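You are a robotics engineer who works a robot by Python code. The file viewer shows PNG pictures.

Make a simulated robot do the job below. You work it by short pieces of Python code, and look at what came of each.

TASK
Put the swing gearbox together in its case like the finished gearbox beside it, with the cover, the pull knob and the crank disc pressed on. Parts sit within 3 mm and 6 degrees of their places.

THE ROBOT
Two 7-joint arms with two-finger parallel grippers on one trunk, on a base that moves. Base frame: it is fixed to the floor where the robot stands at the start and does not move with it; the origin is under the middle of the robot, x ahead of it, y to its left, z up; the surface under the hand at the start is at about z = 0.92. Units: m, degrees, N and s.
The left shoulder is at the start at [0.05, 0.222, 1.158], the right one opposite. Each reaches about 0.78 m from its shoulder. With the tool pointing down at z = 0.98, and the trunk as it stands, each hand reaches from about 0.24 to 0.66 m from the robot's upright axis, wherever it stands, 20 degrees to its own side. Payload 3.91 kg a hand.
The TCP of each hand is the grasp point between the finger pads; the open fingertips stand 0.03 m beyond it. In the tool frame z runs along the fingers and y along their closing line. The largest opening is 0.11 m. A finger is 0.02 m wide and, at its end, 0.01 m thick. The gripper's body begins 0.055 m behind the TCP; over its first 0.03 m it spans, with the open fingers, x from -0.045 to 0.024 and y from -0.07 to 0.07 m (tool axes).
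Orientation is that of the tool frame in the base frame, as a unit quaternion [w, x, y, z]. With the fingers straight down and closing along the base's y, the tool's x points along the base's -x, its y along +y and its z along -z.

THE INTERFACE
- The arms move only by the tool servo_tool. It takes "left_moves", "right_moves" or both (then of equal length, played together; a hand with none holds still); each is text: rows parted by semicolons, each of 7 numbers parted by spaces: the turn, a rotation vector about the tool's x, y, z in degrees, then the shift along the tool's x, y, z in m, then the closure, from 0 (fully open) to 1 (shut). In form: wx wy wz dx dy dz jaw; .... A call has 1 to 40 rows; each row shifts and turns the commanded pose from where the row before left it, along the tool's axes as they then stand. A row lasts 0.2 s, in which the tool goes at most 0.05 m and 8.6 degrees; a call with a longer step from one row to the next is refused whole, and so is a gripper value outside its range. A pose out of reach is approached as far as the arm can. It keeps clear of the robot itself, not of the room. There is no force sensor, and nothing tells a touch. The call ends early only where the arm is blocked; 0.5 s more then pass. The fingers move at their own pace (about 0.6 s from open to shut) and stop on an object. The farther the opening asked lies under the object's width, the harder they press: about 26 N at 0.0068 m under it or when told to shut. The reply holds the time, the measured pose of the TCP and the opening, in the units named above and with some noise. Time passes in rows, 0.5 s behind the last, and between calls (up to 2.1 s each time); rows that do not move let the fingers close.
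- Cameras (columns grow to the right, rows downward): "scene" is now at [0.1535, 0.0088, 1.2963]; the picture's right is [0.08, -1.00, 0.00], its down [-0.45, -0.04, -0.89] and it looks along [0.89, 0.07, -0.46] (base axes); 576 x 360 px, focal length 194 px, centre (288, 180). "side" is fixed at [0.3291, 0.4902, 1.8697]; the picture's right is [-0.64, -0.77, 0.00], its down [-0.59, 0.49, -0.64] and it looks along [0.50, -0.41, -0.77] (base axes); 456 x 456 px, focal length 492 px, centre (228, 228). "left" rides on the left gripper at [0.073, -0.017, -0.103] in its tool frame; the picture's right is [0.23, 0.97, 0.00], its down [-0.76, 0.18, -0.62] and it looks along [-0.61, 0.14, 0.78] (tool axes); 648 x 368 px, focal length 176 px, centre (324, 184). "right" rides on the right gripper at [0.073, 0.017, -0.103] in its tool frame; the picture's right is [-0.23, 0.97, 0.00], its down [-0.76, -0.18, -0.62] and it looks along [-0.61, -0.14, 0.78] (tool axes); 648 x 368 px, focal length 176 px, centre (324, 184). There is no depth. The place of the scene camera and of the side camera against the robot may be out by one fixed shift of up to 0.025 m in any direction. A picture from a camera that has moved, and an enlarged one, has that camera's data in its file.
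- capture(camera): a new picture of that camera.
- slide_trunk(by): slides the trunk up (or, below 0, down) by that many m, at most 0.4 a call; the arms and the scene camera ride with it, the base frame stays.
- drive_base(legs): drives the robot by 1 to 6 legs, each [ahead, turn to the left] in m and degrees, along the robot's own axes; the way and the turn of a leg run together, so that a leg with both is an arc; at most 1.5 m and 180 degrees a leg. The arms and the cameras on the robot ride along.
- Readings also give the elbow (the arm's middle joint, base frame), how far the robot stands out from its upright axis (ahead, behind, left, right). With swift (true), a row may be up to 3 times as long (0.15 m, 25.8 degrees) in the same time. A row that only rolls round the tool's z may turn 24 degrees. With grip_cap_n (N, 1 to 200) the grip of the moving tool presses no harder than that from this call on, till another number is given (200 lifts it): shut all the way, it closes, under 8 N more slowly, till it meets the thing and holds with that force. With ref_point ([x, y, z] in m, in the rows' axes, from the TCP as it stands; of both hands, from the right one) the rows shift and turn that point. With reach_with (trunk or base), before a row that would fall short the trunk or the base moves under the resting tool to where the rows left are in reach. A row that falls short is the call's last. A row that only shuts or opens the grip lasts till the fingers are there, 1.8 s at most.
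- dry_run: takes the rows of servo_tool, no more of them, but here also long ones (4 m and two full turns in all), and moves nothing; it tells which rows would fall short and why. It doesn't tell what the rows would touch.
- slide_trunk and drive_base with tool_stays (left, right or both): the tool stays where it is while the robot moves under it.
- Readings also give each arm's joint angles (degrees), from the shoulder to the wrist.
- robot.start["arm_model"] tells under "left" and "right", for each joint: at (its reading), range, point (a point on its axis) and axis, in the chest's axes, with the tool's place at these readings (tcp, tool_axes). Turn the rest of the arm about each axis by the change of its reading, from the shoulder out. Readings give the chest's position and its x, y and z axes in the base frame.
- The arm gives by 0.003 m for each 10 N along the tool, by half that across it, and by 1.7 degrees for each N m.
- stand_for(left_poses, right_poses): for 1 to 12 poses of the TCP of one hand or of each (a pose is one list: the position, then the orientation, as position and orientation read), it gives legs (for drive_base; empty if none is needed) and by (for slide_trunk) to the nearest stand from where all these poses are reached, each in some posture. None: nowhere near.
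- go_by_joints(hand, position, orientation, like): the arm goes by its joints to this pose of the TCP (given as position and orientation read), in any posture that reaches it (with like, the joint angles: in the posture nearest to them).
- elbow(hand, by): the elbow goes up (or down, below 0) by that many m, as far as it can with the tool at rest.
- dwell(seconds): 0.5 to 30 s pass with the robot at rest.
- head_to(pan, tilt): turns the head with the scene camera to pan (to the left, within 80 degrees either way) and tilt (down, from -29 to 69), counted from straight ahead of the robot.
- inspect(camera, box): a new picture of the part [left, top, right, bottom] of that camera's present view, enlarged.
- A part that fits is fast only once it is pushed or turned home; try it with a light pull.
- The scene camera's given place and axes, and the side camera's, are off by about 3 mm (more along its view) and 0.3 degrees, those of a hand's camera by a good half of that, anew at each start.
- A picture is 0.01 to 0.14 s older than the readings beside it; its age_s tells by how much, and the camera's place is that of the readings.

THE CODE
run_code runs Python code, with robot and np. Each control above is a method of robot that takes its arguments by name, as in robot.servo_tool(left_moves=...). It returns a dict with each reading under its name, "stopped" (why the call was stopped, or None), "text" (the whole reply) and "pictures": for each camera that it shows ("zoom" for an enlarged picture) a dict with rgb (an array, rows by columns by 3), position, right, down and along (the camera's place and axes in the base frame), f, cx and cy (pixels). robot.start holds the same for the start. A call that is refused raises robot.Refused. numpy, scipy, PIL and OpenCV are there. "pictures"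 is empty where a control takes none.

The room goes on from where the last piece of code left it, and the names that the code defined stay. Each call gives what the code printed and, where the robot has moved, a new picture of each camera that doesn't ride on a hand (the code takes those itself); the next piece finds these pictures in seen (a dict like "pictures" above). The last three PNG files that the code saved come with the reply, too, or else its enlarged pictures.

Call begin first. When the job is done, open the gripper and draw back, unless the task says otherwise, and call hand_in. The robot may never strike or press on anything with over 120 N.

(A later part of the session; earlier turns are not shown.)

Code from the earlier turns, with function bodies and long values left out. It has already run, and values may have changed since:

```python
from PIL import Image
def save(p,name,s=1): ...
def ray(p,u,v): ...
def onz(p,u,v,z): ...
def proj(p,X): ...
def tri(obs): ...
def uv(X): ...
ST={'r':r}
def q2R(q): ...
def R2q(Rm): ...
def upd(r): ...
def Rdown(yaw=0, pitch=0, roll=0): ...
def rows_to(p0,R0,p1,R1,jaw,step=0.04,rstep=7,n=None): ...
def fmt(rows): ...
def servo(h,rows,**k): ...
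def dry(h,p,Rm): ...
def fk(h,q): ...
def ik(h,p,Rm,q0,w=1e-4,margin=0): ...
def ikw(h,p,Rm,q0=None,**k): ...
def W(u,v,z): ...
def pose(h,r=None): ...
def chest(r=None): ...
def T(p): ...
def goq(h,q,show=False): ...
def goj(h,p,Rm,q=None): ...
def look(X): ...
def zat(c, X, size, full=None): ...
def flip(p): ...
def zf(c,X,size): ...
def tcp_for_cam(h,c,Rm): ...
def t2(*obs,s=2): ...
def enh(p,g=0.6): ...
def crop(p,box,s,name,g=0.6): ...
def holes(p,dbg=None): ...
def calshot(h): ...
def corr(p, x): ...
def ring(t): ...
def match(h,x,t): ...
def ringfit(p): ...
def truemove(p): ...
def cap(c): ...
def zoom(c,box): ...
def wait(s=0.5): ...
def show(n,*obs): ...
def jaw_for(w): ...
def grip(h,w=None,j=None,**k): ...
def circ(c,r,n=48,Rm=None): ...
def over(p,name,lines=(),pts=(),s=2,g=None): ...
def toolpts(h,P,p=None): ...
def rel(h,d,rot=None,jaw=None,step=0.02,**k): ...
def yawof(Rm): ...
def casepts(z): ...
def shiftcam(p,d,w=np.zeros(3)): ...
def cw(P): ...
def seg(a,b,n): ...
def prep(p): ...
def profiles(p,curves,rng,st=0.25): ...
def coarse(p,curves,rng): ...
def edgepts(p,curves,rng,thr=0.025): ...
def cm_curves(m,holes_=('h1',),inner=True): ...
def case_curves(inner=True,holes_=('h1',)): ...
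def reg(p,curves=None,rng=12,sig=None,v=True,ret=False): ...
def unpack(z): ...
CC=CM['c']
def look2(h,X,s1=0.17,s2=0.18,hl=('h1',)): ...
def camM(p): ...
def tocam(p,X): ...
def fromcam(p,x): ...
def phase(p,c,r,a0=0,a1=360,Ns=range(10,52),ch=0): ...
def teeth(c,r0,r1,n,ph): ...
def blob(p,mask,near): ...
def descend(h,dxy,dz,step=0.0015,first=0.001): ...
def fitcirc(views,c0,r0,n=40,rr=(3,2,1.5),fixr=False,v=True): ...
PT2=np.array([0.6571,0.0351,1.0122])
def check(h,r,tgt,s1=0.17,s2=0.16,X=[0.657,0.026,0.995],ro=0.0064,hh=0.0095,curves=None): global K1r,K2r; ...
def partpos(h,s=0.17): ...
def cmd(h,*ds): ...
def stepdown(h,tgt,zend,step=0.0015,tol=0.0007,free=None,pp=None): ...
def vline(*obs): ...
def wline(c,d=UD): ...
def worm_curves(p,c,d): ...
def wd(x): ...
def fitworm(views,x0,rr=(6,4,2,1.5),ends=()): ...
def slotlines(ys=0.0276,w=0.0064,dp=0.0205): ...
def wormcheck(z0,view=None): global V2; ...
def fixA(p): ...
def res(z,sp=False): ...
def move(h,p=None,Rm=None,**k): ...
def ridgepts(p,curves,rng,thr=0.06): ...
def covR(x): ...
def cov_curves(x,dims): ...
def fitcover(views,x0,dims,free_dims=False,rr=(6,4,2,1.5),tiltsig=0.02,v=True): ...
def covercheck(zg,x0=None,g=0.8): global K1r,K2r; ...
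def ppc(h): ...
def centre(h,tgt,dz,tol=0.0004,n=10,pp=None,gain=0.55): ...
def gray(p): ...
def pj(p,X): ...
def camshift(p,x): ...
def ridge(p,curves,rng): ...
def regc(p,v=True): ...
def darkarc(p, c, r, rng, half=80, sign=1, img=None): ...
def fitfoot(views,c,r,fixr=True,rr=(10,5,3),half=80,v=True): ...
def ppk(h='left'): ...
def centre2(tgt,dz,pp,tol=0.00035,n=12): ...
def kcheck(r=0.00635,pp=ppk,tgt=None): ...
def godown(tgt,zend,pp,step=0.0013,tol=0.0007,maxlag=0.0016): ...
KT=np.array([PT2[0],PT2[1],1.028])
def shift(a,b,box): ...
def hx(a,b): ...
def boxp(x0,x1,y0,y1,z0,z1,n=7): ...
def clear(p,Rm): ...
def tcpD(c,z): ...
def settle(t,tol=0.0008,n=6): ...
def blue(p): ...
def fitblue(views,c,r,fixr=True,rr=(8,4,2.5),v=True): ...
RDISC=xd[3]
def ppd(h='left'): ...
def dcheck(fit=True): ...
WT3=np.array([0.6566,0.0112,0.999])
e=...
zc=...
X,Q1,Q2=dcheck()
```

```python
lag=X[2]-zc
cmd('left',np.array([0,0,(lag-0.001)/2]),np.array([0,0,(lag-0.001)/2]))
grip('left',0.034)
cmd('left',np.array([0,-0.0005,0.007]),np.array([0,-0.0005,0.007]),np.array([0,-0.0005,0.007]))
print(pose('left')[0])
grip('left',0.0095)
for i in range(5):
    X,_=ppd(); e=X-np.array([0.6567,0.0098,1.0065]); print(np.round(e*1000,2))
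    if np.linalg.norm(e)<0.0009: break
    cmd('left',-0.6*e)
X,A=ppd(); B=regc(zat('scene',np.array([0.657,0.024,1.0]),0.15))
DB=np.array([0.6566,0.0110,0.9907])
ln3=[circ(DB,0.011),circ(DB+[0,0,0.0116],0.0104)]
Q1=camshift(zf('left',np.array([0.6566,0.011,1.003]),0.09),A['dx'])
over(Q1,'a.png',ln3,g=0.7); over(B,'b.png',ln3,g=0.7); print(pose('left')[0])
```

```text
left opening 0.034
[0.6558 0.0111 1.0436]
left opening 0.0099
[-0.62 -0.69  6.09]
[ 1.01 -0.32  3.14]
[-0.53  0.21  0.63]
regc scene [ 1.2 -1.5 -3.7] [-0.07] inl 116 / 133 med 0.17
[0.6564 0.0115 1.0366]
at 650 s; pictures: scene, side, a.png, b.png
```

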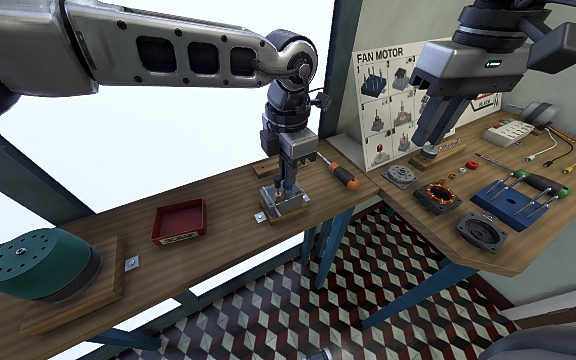

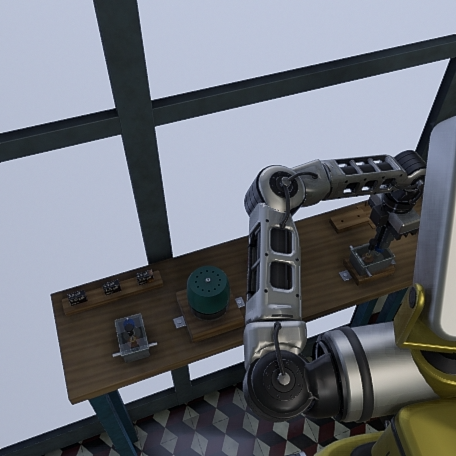

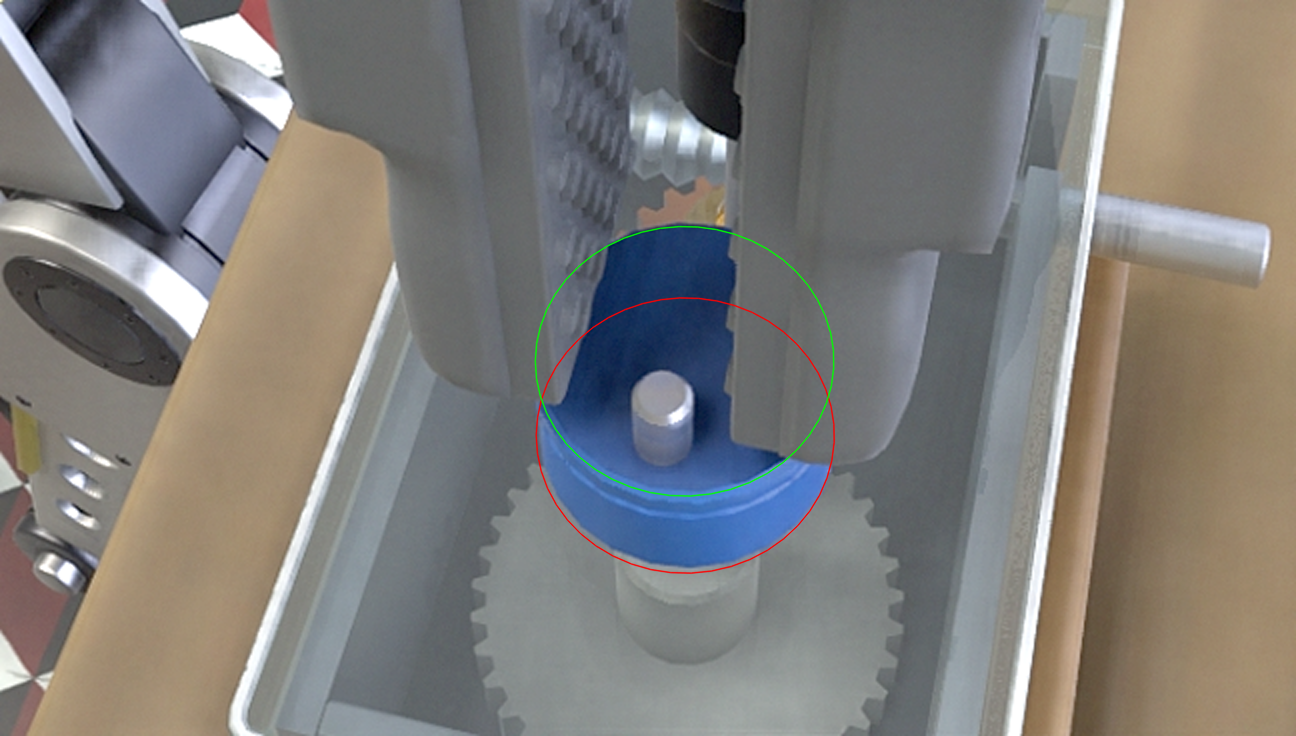

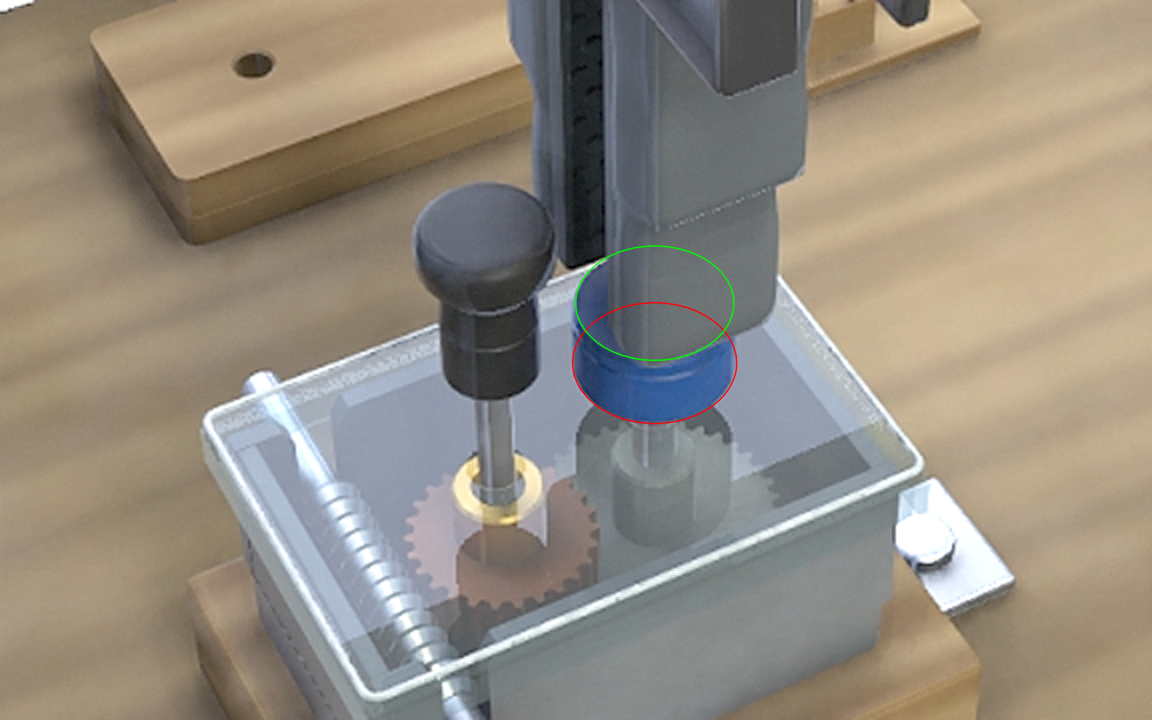

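```python
p0=pose('left')[0]; print(p0); zc=p0[2]
for i in range(9):
    cmd('left',np.array([0,0,-0.002])); zc-=0.002
    p,Rm=pose('left')
    print(np.round(p,4),'lag mm',round((p[2]-zc)*1000,1),'~N',round((p[2]-zc)/0.0003), ST['r'].get('stopped'))
    if p[2]-zc>0.0098: break
wait(0.6)
up=1.042-zc
cmd('left',*[np.array([0,0,up/4])]*4)
grip('left',0.034)
X,A=ppd(); B=regc(zat('scene',np.array([0.657,0.024,1.0]),0.15))
Q1=camshift(zf('left',np.array([0.6566,0.011,1.003]),0.09),A['dx'])
over(Q1,'a.png',ln3,g=0.7); over(B,'b.png',ln3,g=0.7); print(pose('left')[0])
xd=fitblue([Q1,B],DB,RDISC)
```

```text
[0.6564 0.0115 1.0366]
[0.6564 0.0114 1.0379] lag mm 3.3 ~N 11 None
[0.656  0.0108 1.0349] lag mm 2.3 ~N 8 None
[0.6559 0.0113 1.0324] lag mm 1.8 ~N 6 None
[0.6568 0.0116 1.0319] lag mm 3.3 ~N 11 None
[0.6565 0.0116 1.0318] lag mm 5.2 ~N 17 None
[0.6566 0.0118 1.0317] lag mm 7.1 ~N 24 None
[0.6565 0.0118 1.0317] lag mm 9.1 ~N 30 None
[0.6565 0.0118 1.0316] lag mm 11.0 ~N 37 None
left opening 0.0342
regc scene [ 1.1 -1.5 -3.6] [-0.1] inl 106 / 122 med 0.17
[0.657  0.012  1.0435]
disc [0.6568 0.0112 0.9908 0.0108] n [33, 27] med 0.41
at 656 s; pictures: scene, side, a.png, b.png
```

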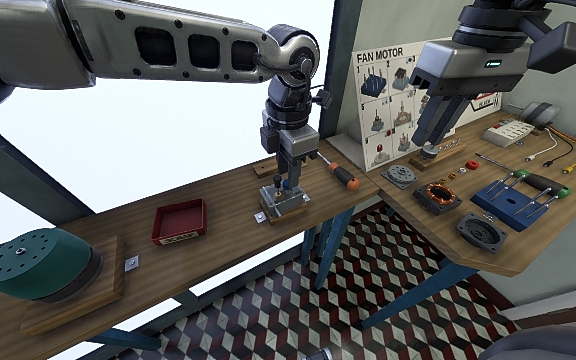

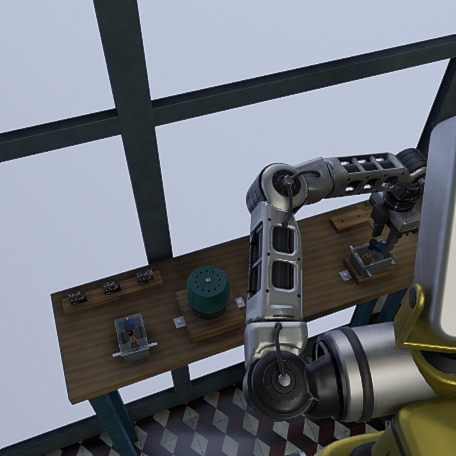

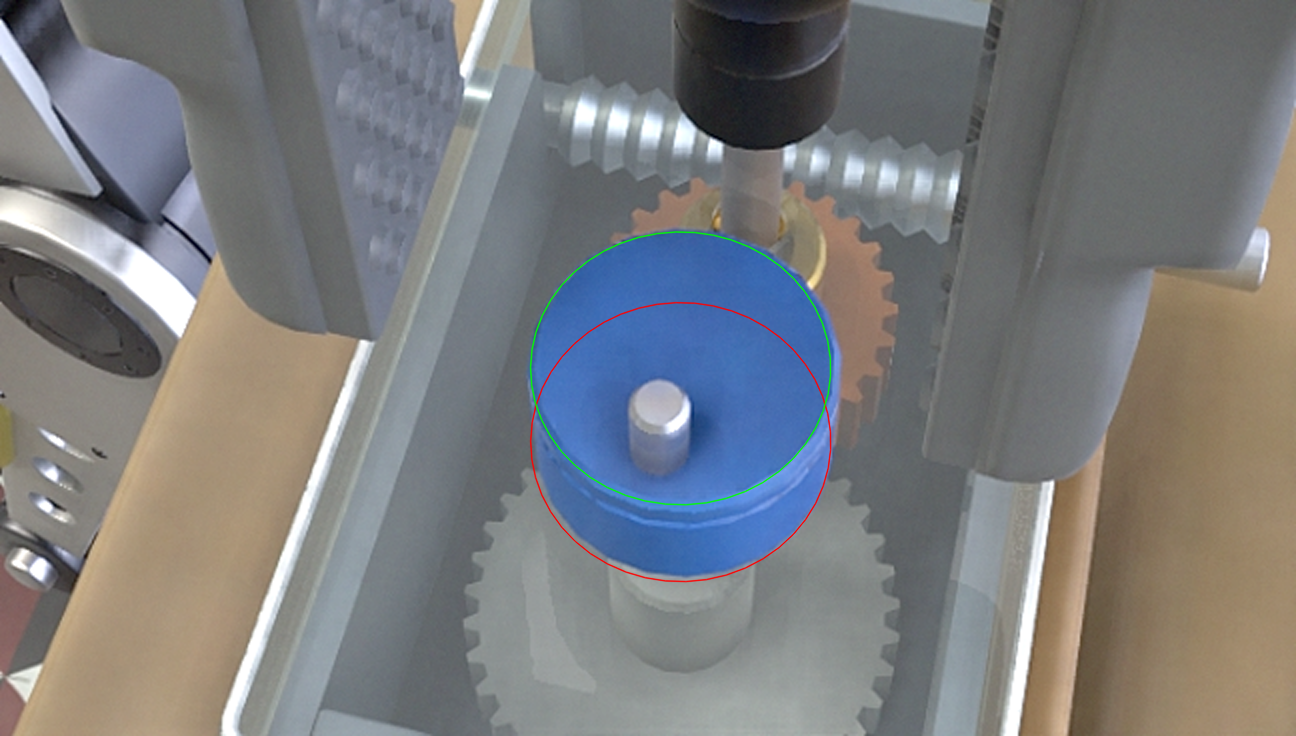

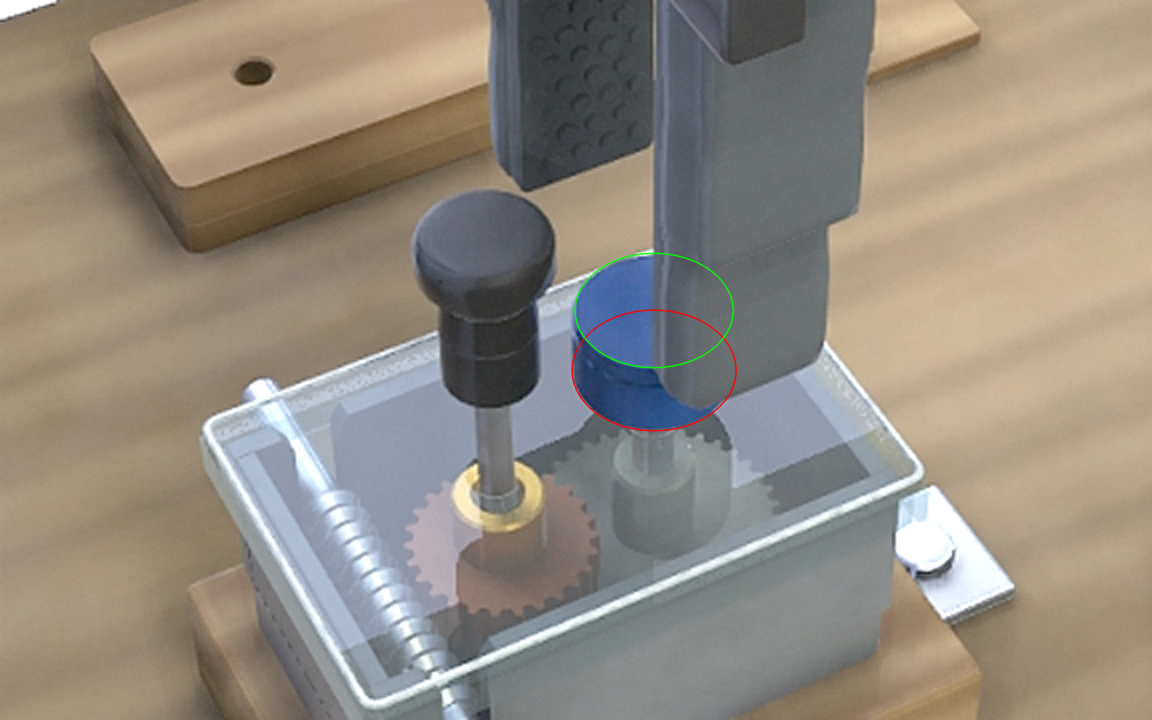

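```python
for i in range(9):
    X,_=ppd(); e=X-np.array([0.6568,0.0108,0.9912]); print(np.round(e*1000,2))
    if abs(e[0])<0.00045 and abs(e[1])<0.001 and abs(e[2])<0.001: break
    k=int(np.ceil(np.linalg.norm(e)/0.006)); g=0.55 if np.linalg.norm(e)<0.003 else 0.9
    cmd('left',*[-g*e/k]*k)
grip('left',j=1.0,grip_cap_n=2)
wait(0.5)
def fixshot():
    r=robot.inspect(camera='scene',box=[262,176,318,211]); return dict(rgb=r['pictures']['zoom']['rgb'])
Pa=fixshot(); z0=ppd()[0][2]
cmd('left',np.array([0,0,0.0012]),np.array([0,0,0.0012]))
wait(0.5)
Pb=fixshot(); z1=ppd()[0][2]
print('hand rose',(z1-z0)*1000, ST['r']['left_opening'])
Image.fromarray(np.hstack([enh(Pa,0.7)[:,130:450],enh(Pb,0.7)[:,130:450]])).resize((1280,720),Image.BICUBIC).save('a.png')
df=np.abs(Pa['rgb'].astype(float)-Pb['rgb']).mean(2); Image.fromarray(np.clip(df*8,0,255).astype(np.uint8)).resize((1152,720)).save('b.png')
```

```text
[-0.32 -0.68 20.64]
[0.27 0.15 1.46]
[0.48 0.21 1.12]
[-0.01 -0.65  0.3 ]
left opening 0.0218
hand rose 2.136934213702979 0.0218
at 661 s; pictures: scene, side, a.png, b.png
```

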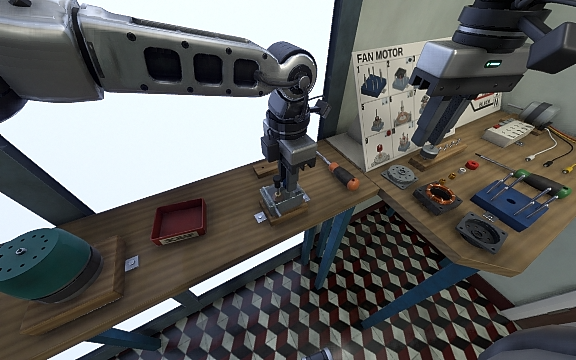

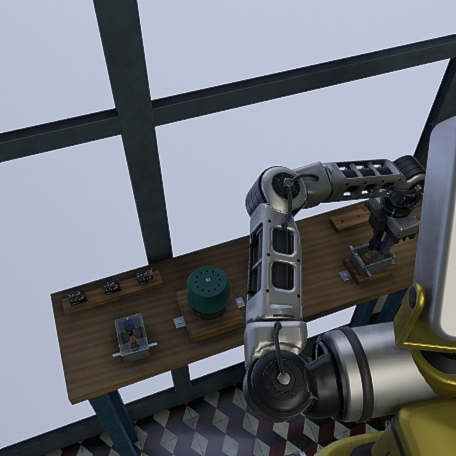

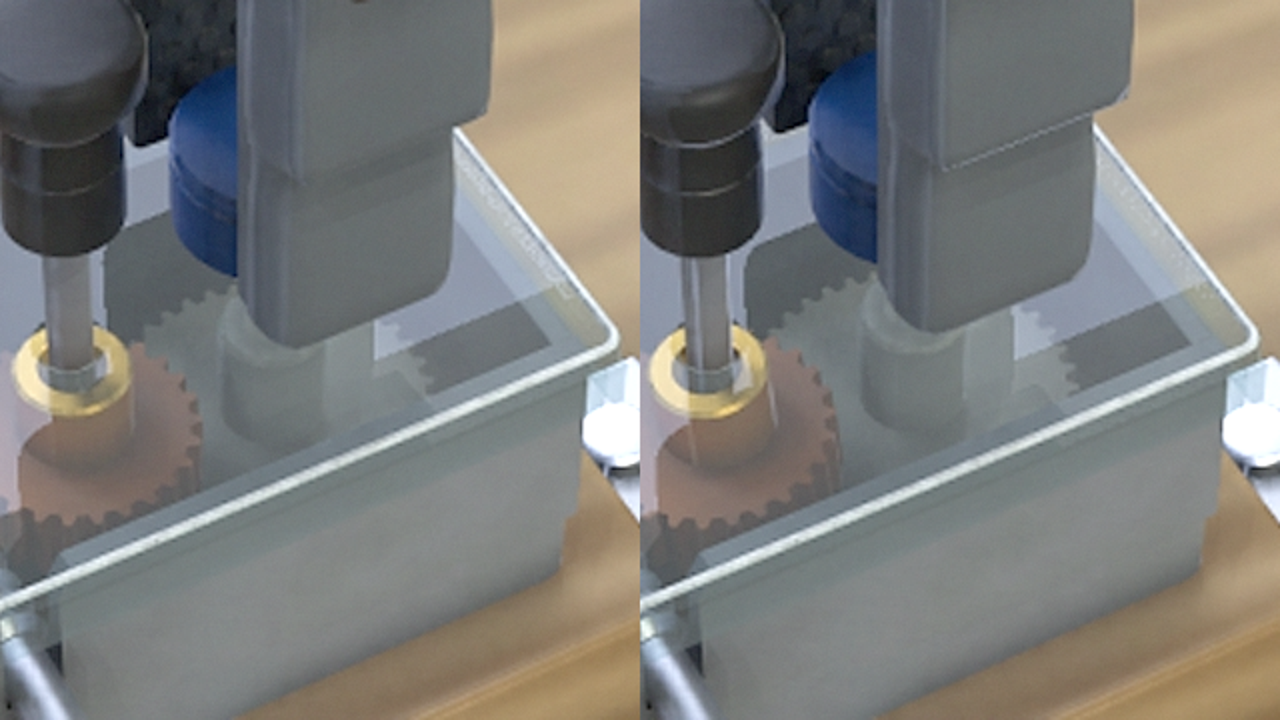

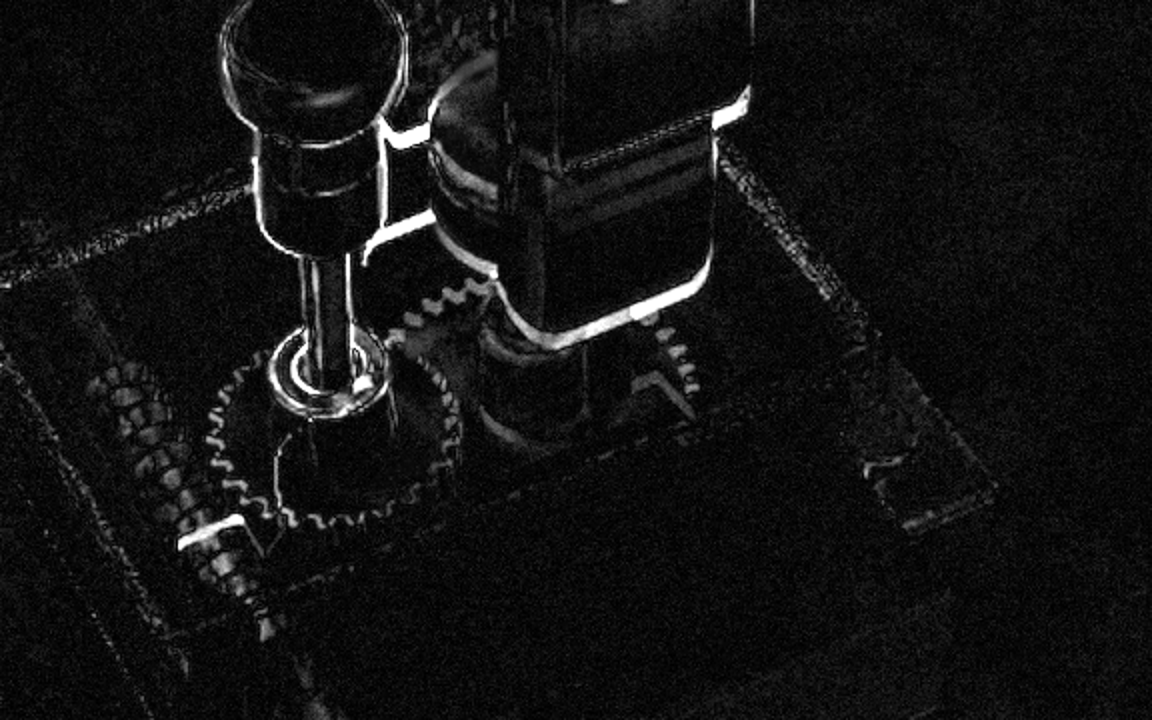

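```python
cmd('left',np.array([0,0,-0.0012]),np.array([0,0,-0.0012]),np.array([0,0,-0.0012]))
wait(0.5)
print((ppd()[0]-WT3)*1000)
grip('left',0.04)
cmd('left',*[np.array([0,-0.0007,0.008])]*3)
cmd('left',*[np.array([0,0,0.015])]*2)
grip('left',j=0.0,grip_cap_n=200)
move('left',np.array([0.66,0.025,1.085]),Rdown(90),step=0.01)
wait(1.0)
A=regc(zf('left',np.array([0.657,0.024,0.995]),0.19)); B=regc(zat('scene',np.array([0.657,0.024,0.99]),0.17))
xk=fitfoot([B],KT-[0,0,0.0257],0.00635,rr=(4,2,1.5)) if False else None
lnF=[circ(KT-[0,0,0.0257],0.00635),circ(KT-[0,0,0.002],0.0088),circ(np.r_[PT2[:2],0.9783],0.0064),circ(DB,0.011),circ(DB+[0,0,0.0116],0.0104),circ(DB+[0,-0.0068,0.0186],0.0016)]
over(A,'a.png',lnF,g=0.7); over(B,'b.png',lnF,g=0.7)
```

```text
[-0.2425 -0.716  -7.631 ]
left opening 0.0396
left opening 0.1097
left at [0.6581 0.0262 1.0831] err mm [-1.9  1.2 -1.9] rot err [ 0.12 -0.23  0.11] open 0.1097
regc left [-1.1 -0.5 -1.4] [0.24] inl 118 / 148 med 0.21
regc scene [-0.3 -0.9 -1.6] [-0.09] inl 110 / 125 med 0.13
at 667 s; pictures: scene, side, a.png, b.png
```

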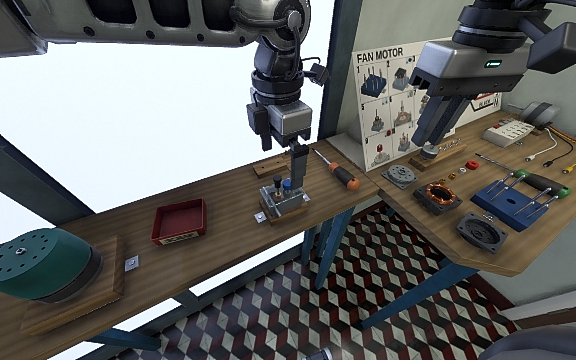

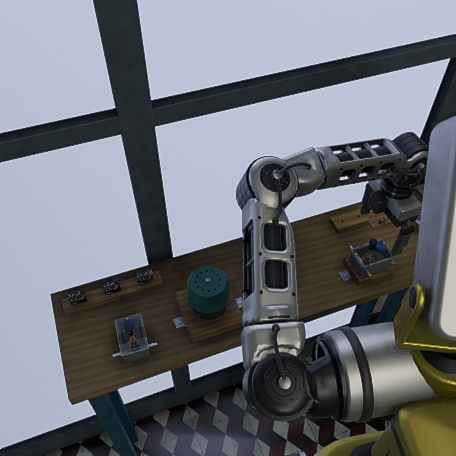

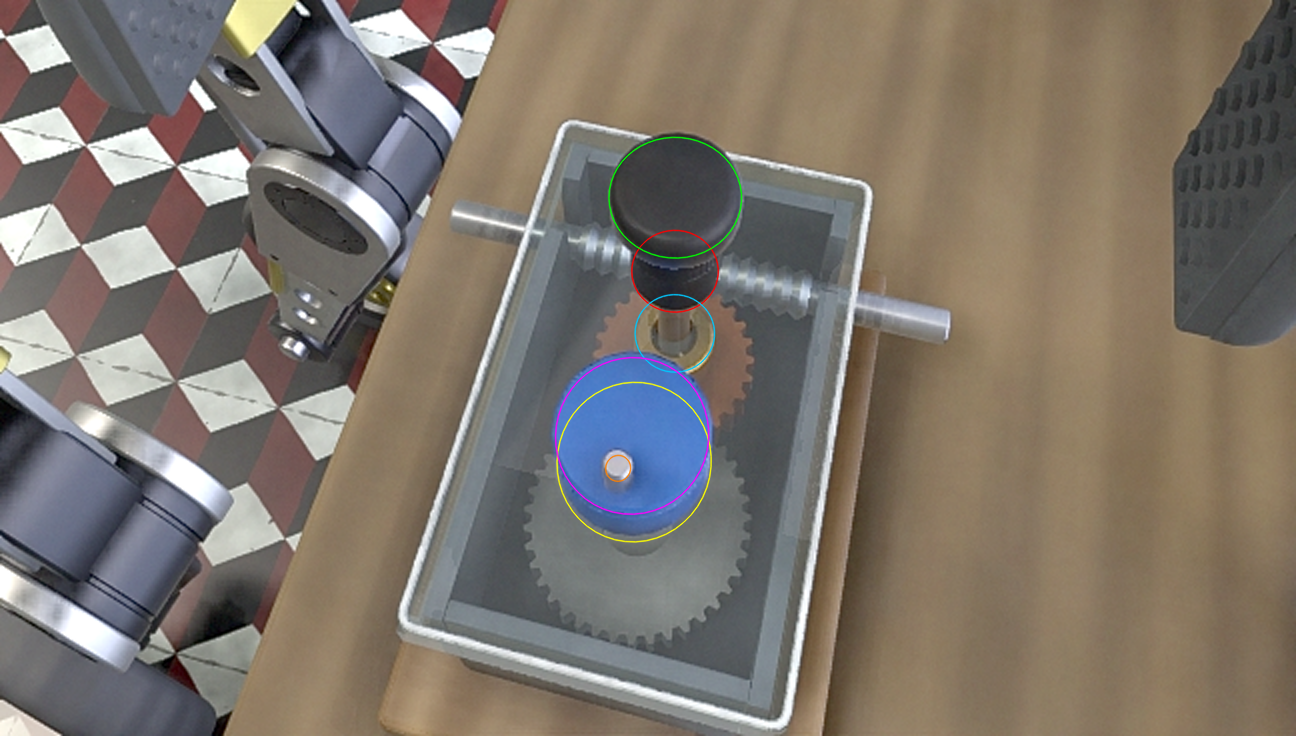

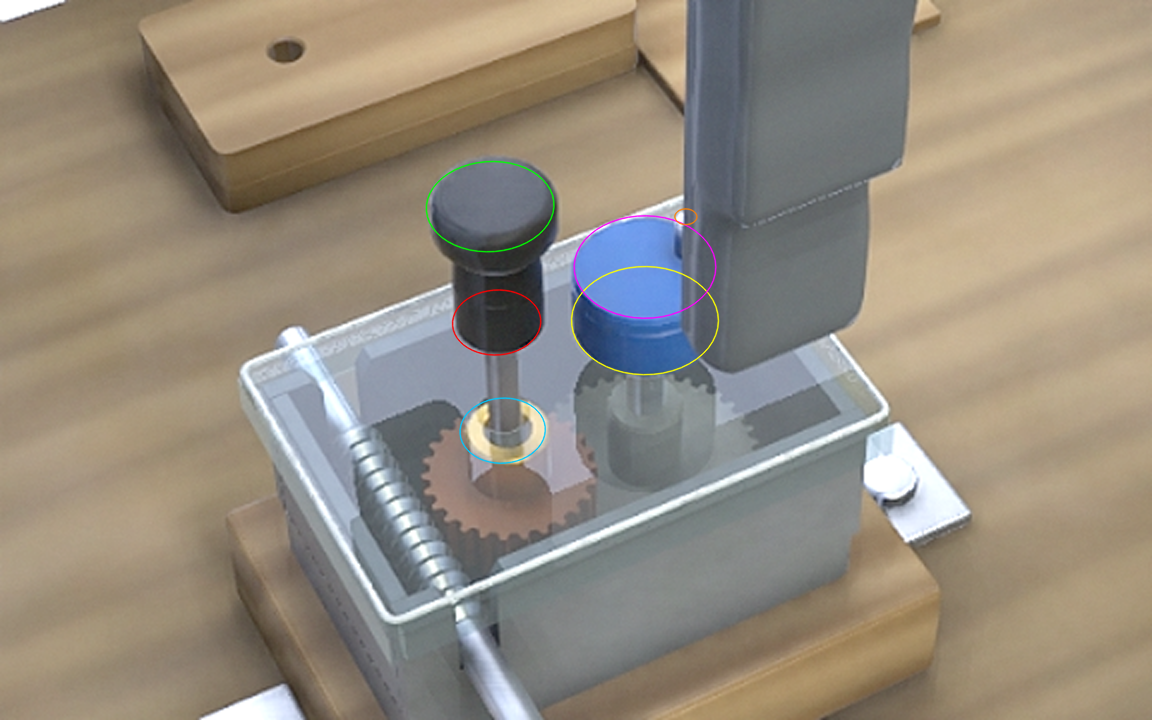

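```python
print('worm ends',onz(A,455/2,213/2,0.965),onz(A,948/2,326/2,0.965), 'case centre',CC)
move('left',np.array([0.63,0.08,1.16]),Rdown(60),step=0.03)
move('left',np.array([0.55,0.33,1.15]),Rdown(60),step=0.035)
grip('right',j=0.0)
wait(1.0)
B=regc(zat('scene',np.array([0.657,0.024,0.985]),0.2))
save(enh(B,0.7),'a.png',2)
Sa=zat('side',np.array([0.657,0.024,0.985]),0.16); Sb=zat('side',np.array([0.67,0.58,0.962]),0.16)
Image.fromarray(np.hstack([enh(Sb,0.7),enh(Sa,0.7)])).resize((1368,684),Image.BICUBIC).save('b.png')
print(pose('left')[0],pose('right')[0],ST['r']['left_opening'],ST['r']['right_opening'])
```

```text
worm ends [0.612 0.053 0.965] [0.7014 0.0518 0.965 ] case centre [0.6568 0.0252 0.9795]
left at [0.6304 0.0827 1.1632] err mm [0.4 2.7 3.2] rot err [-0.31  0.19 -0.03] open 0.1097
left at [0.5487 0.3288 1.1496] err mm [-1.3 -1.2 -0.4] rot err [ 0.23 -0.1   0.08] open 0.1097
right opening 0.1099
regc scene [ 1.  -1.5 -3.6] [-0.07] inl 136 / 151 med 0.18
[0.549  0.3285 1.1497] [ 0.5314 -0.1687  1.1491] 0.1097 0.1099
at 672 s; pictures: scene, side, a.png, b.png
```

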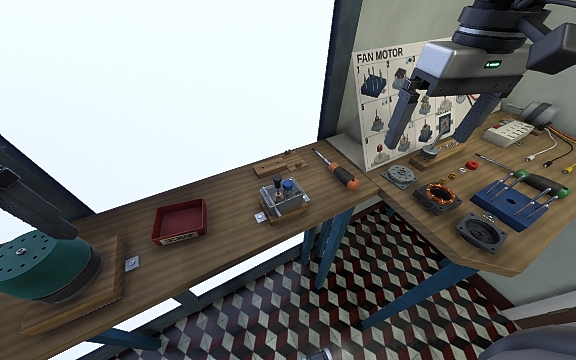

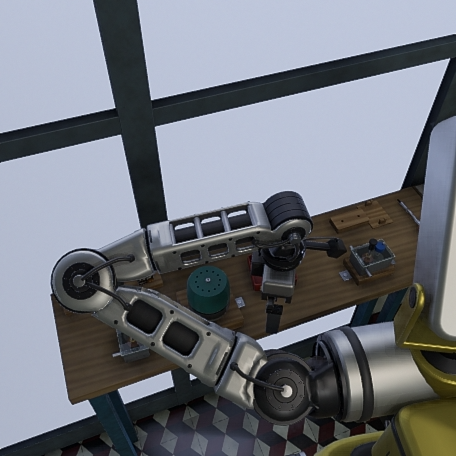

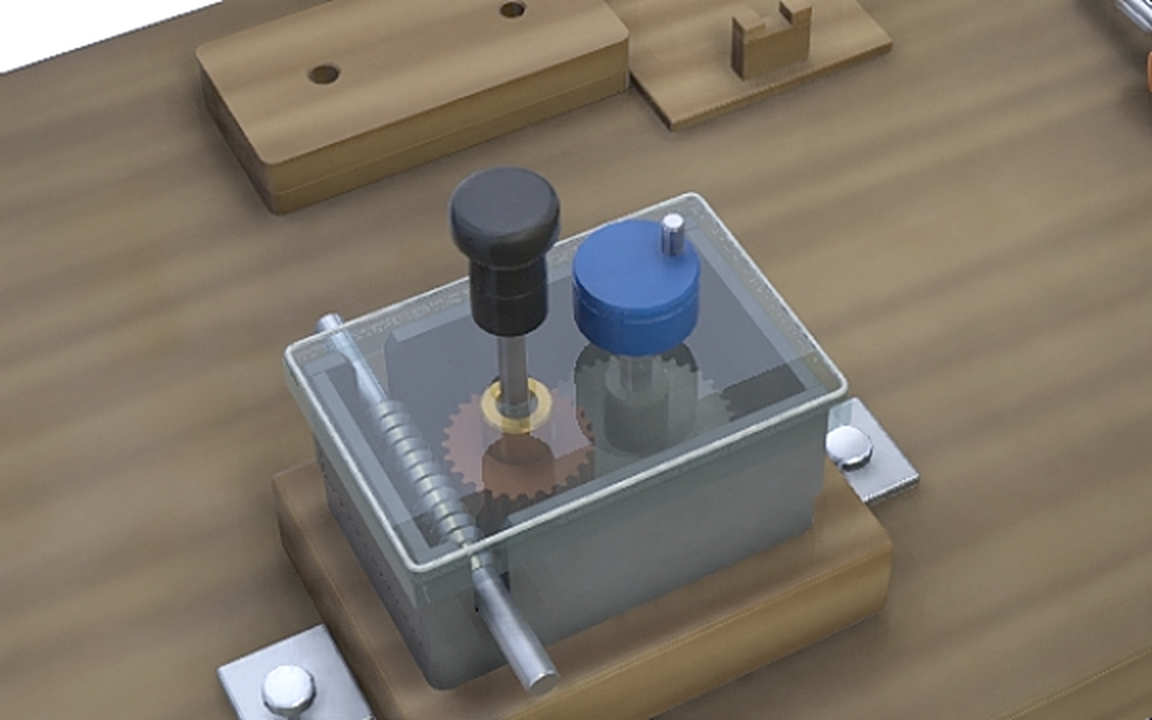

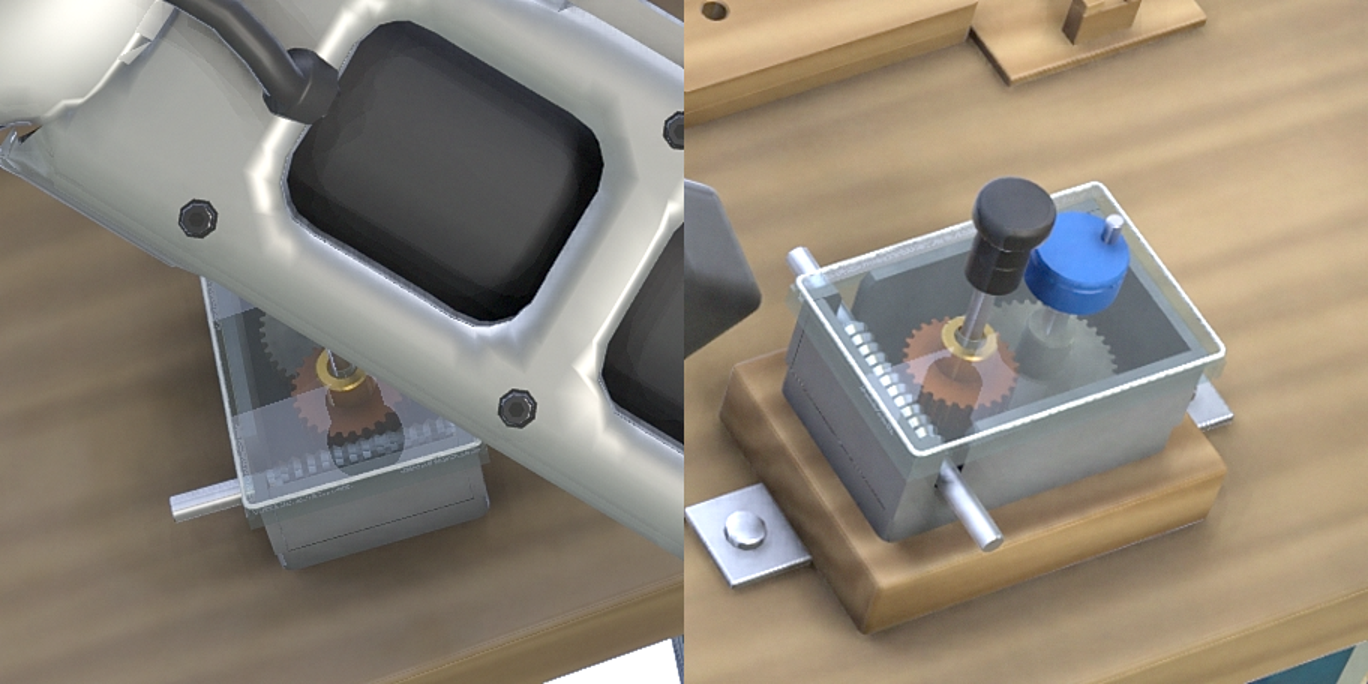

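Request:
hand_in()

```text
Handed in.
```

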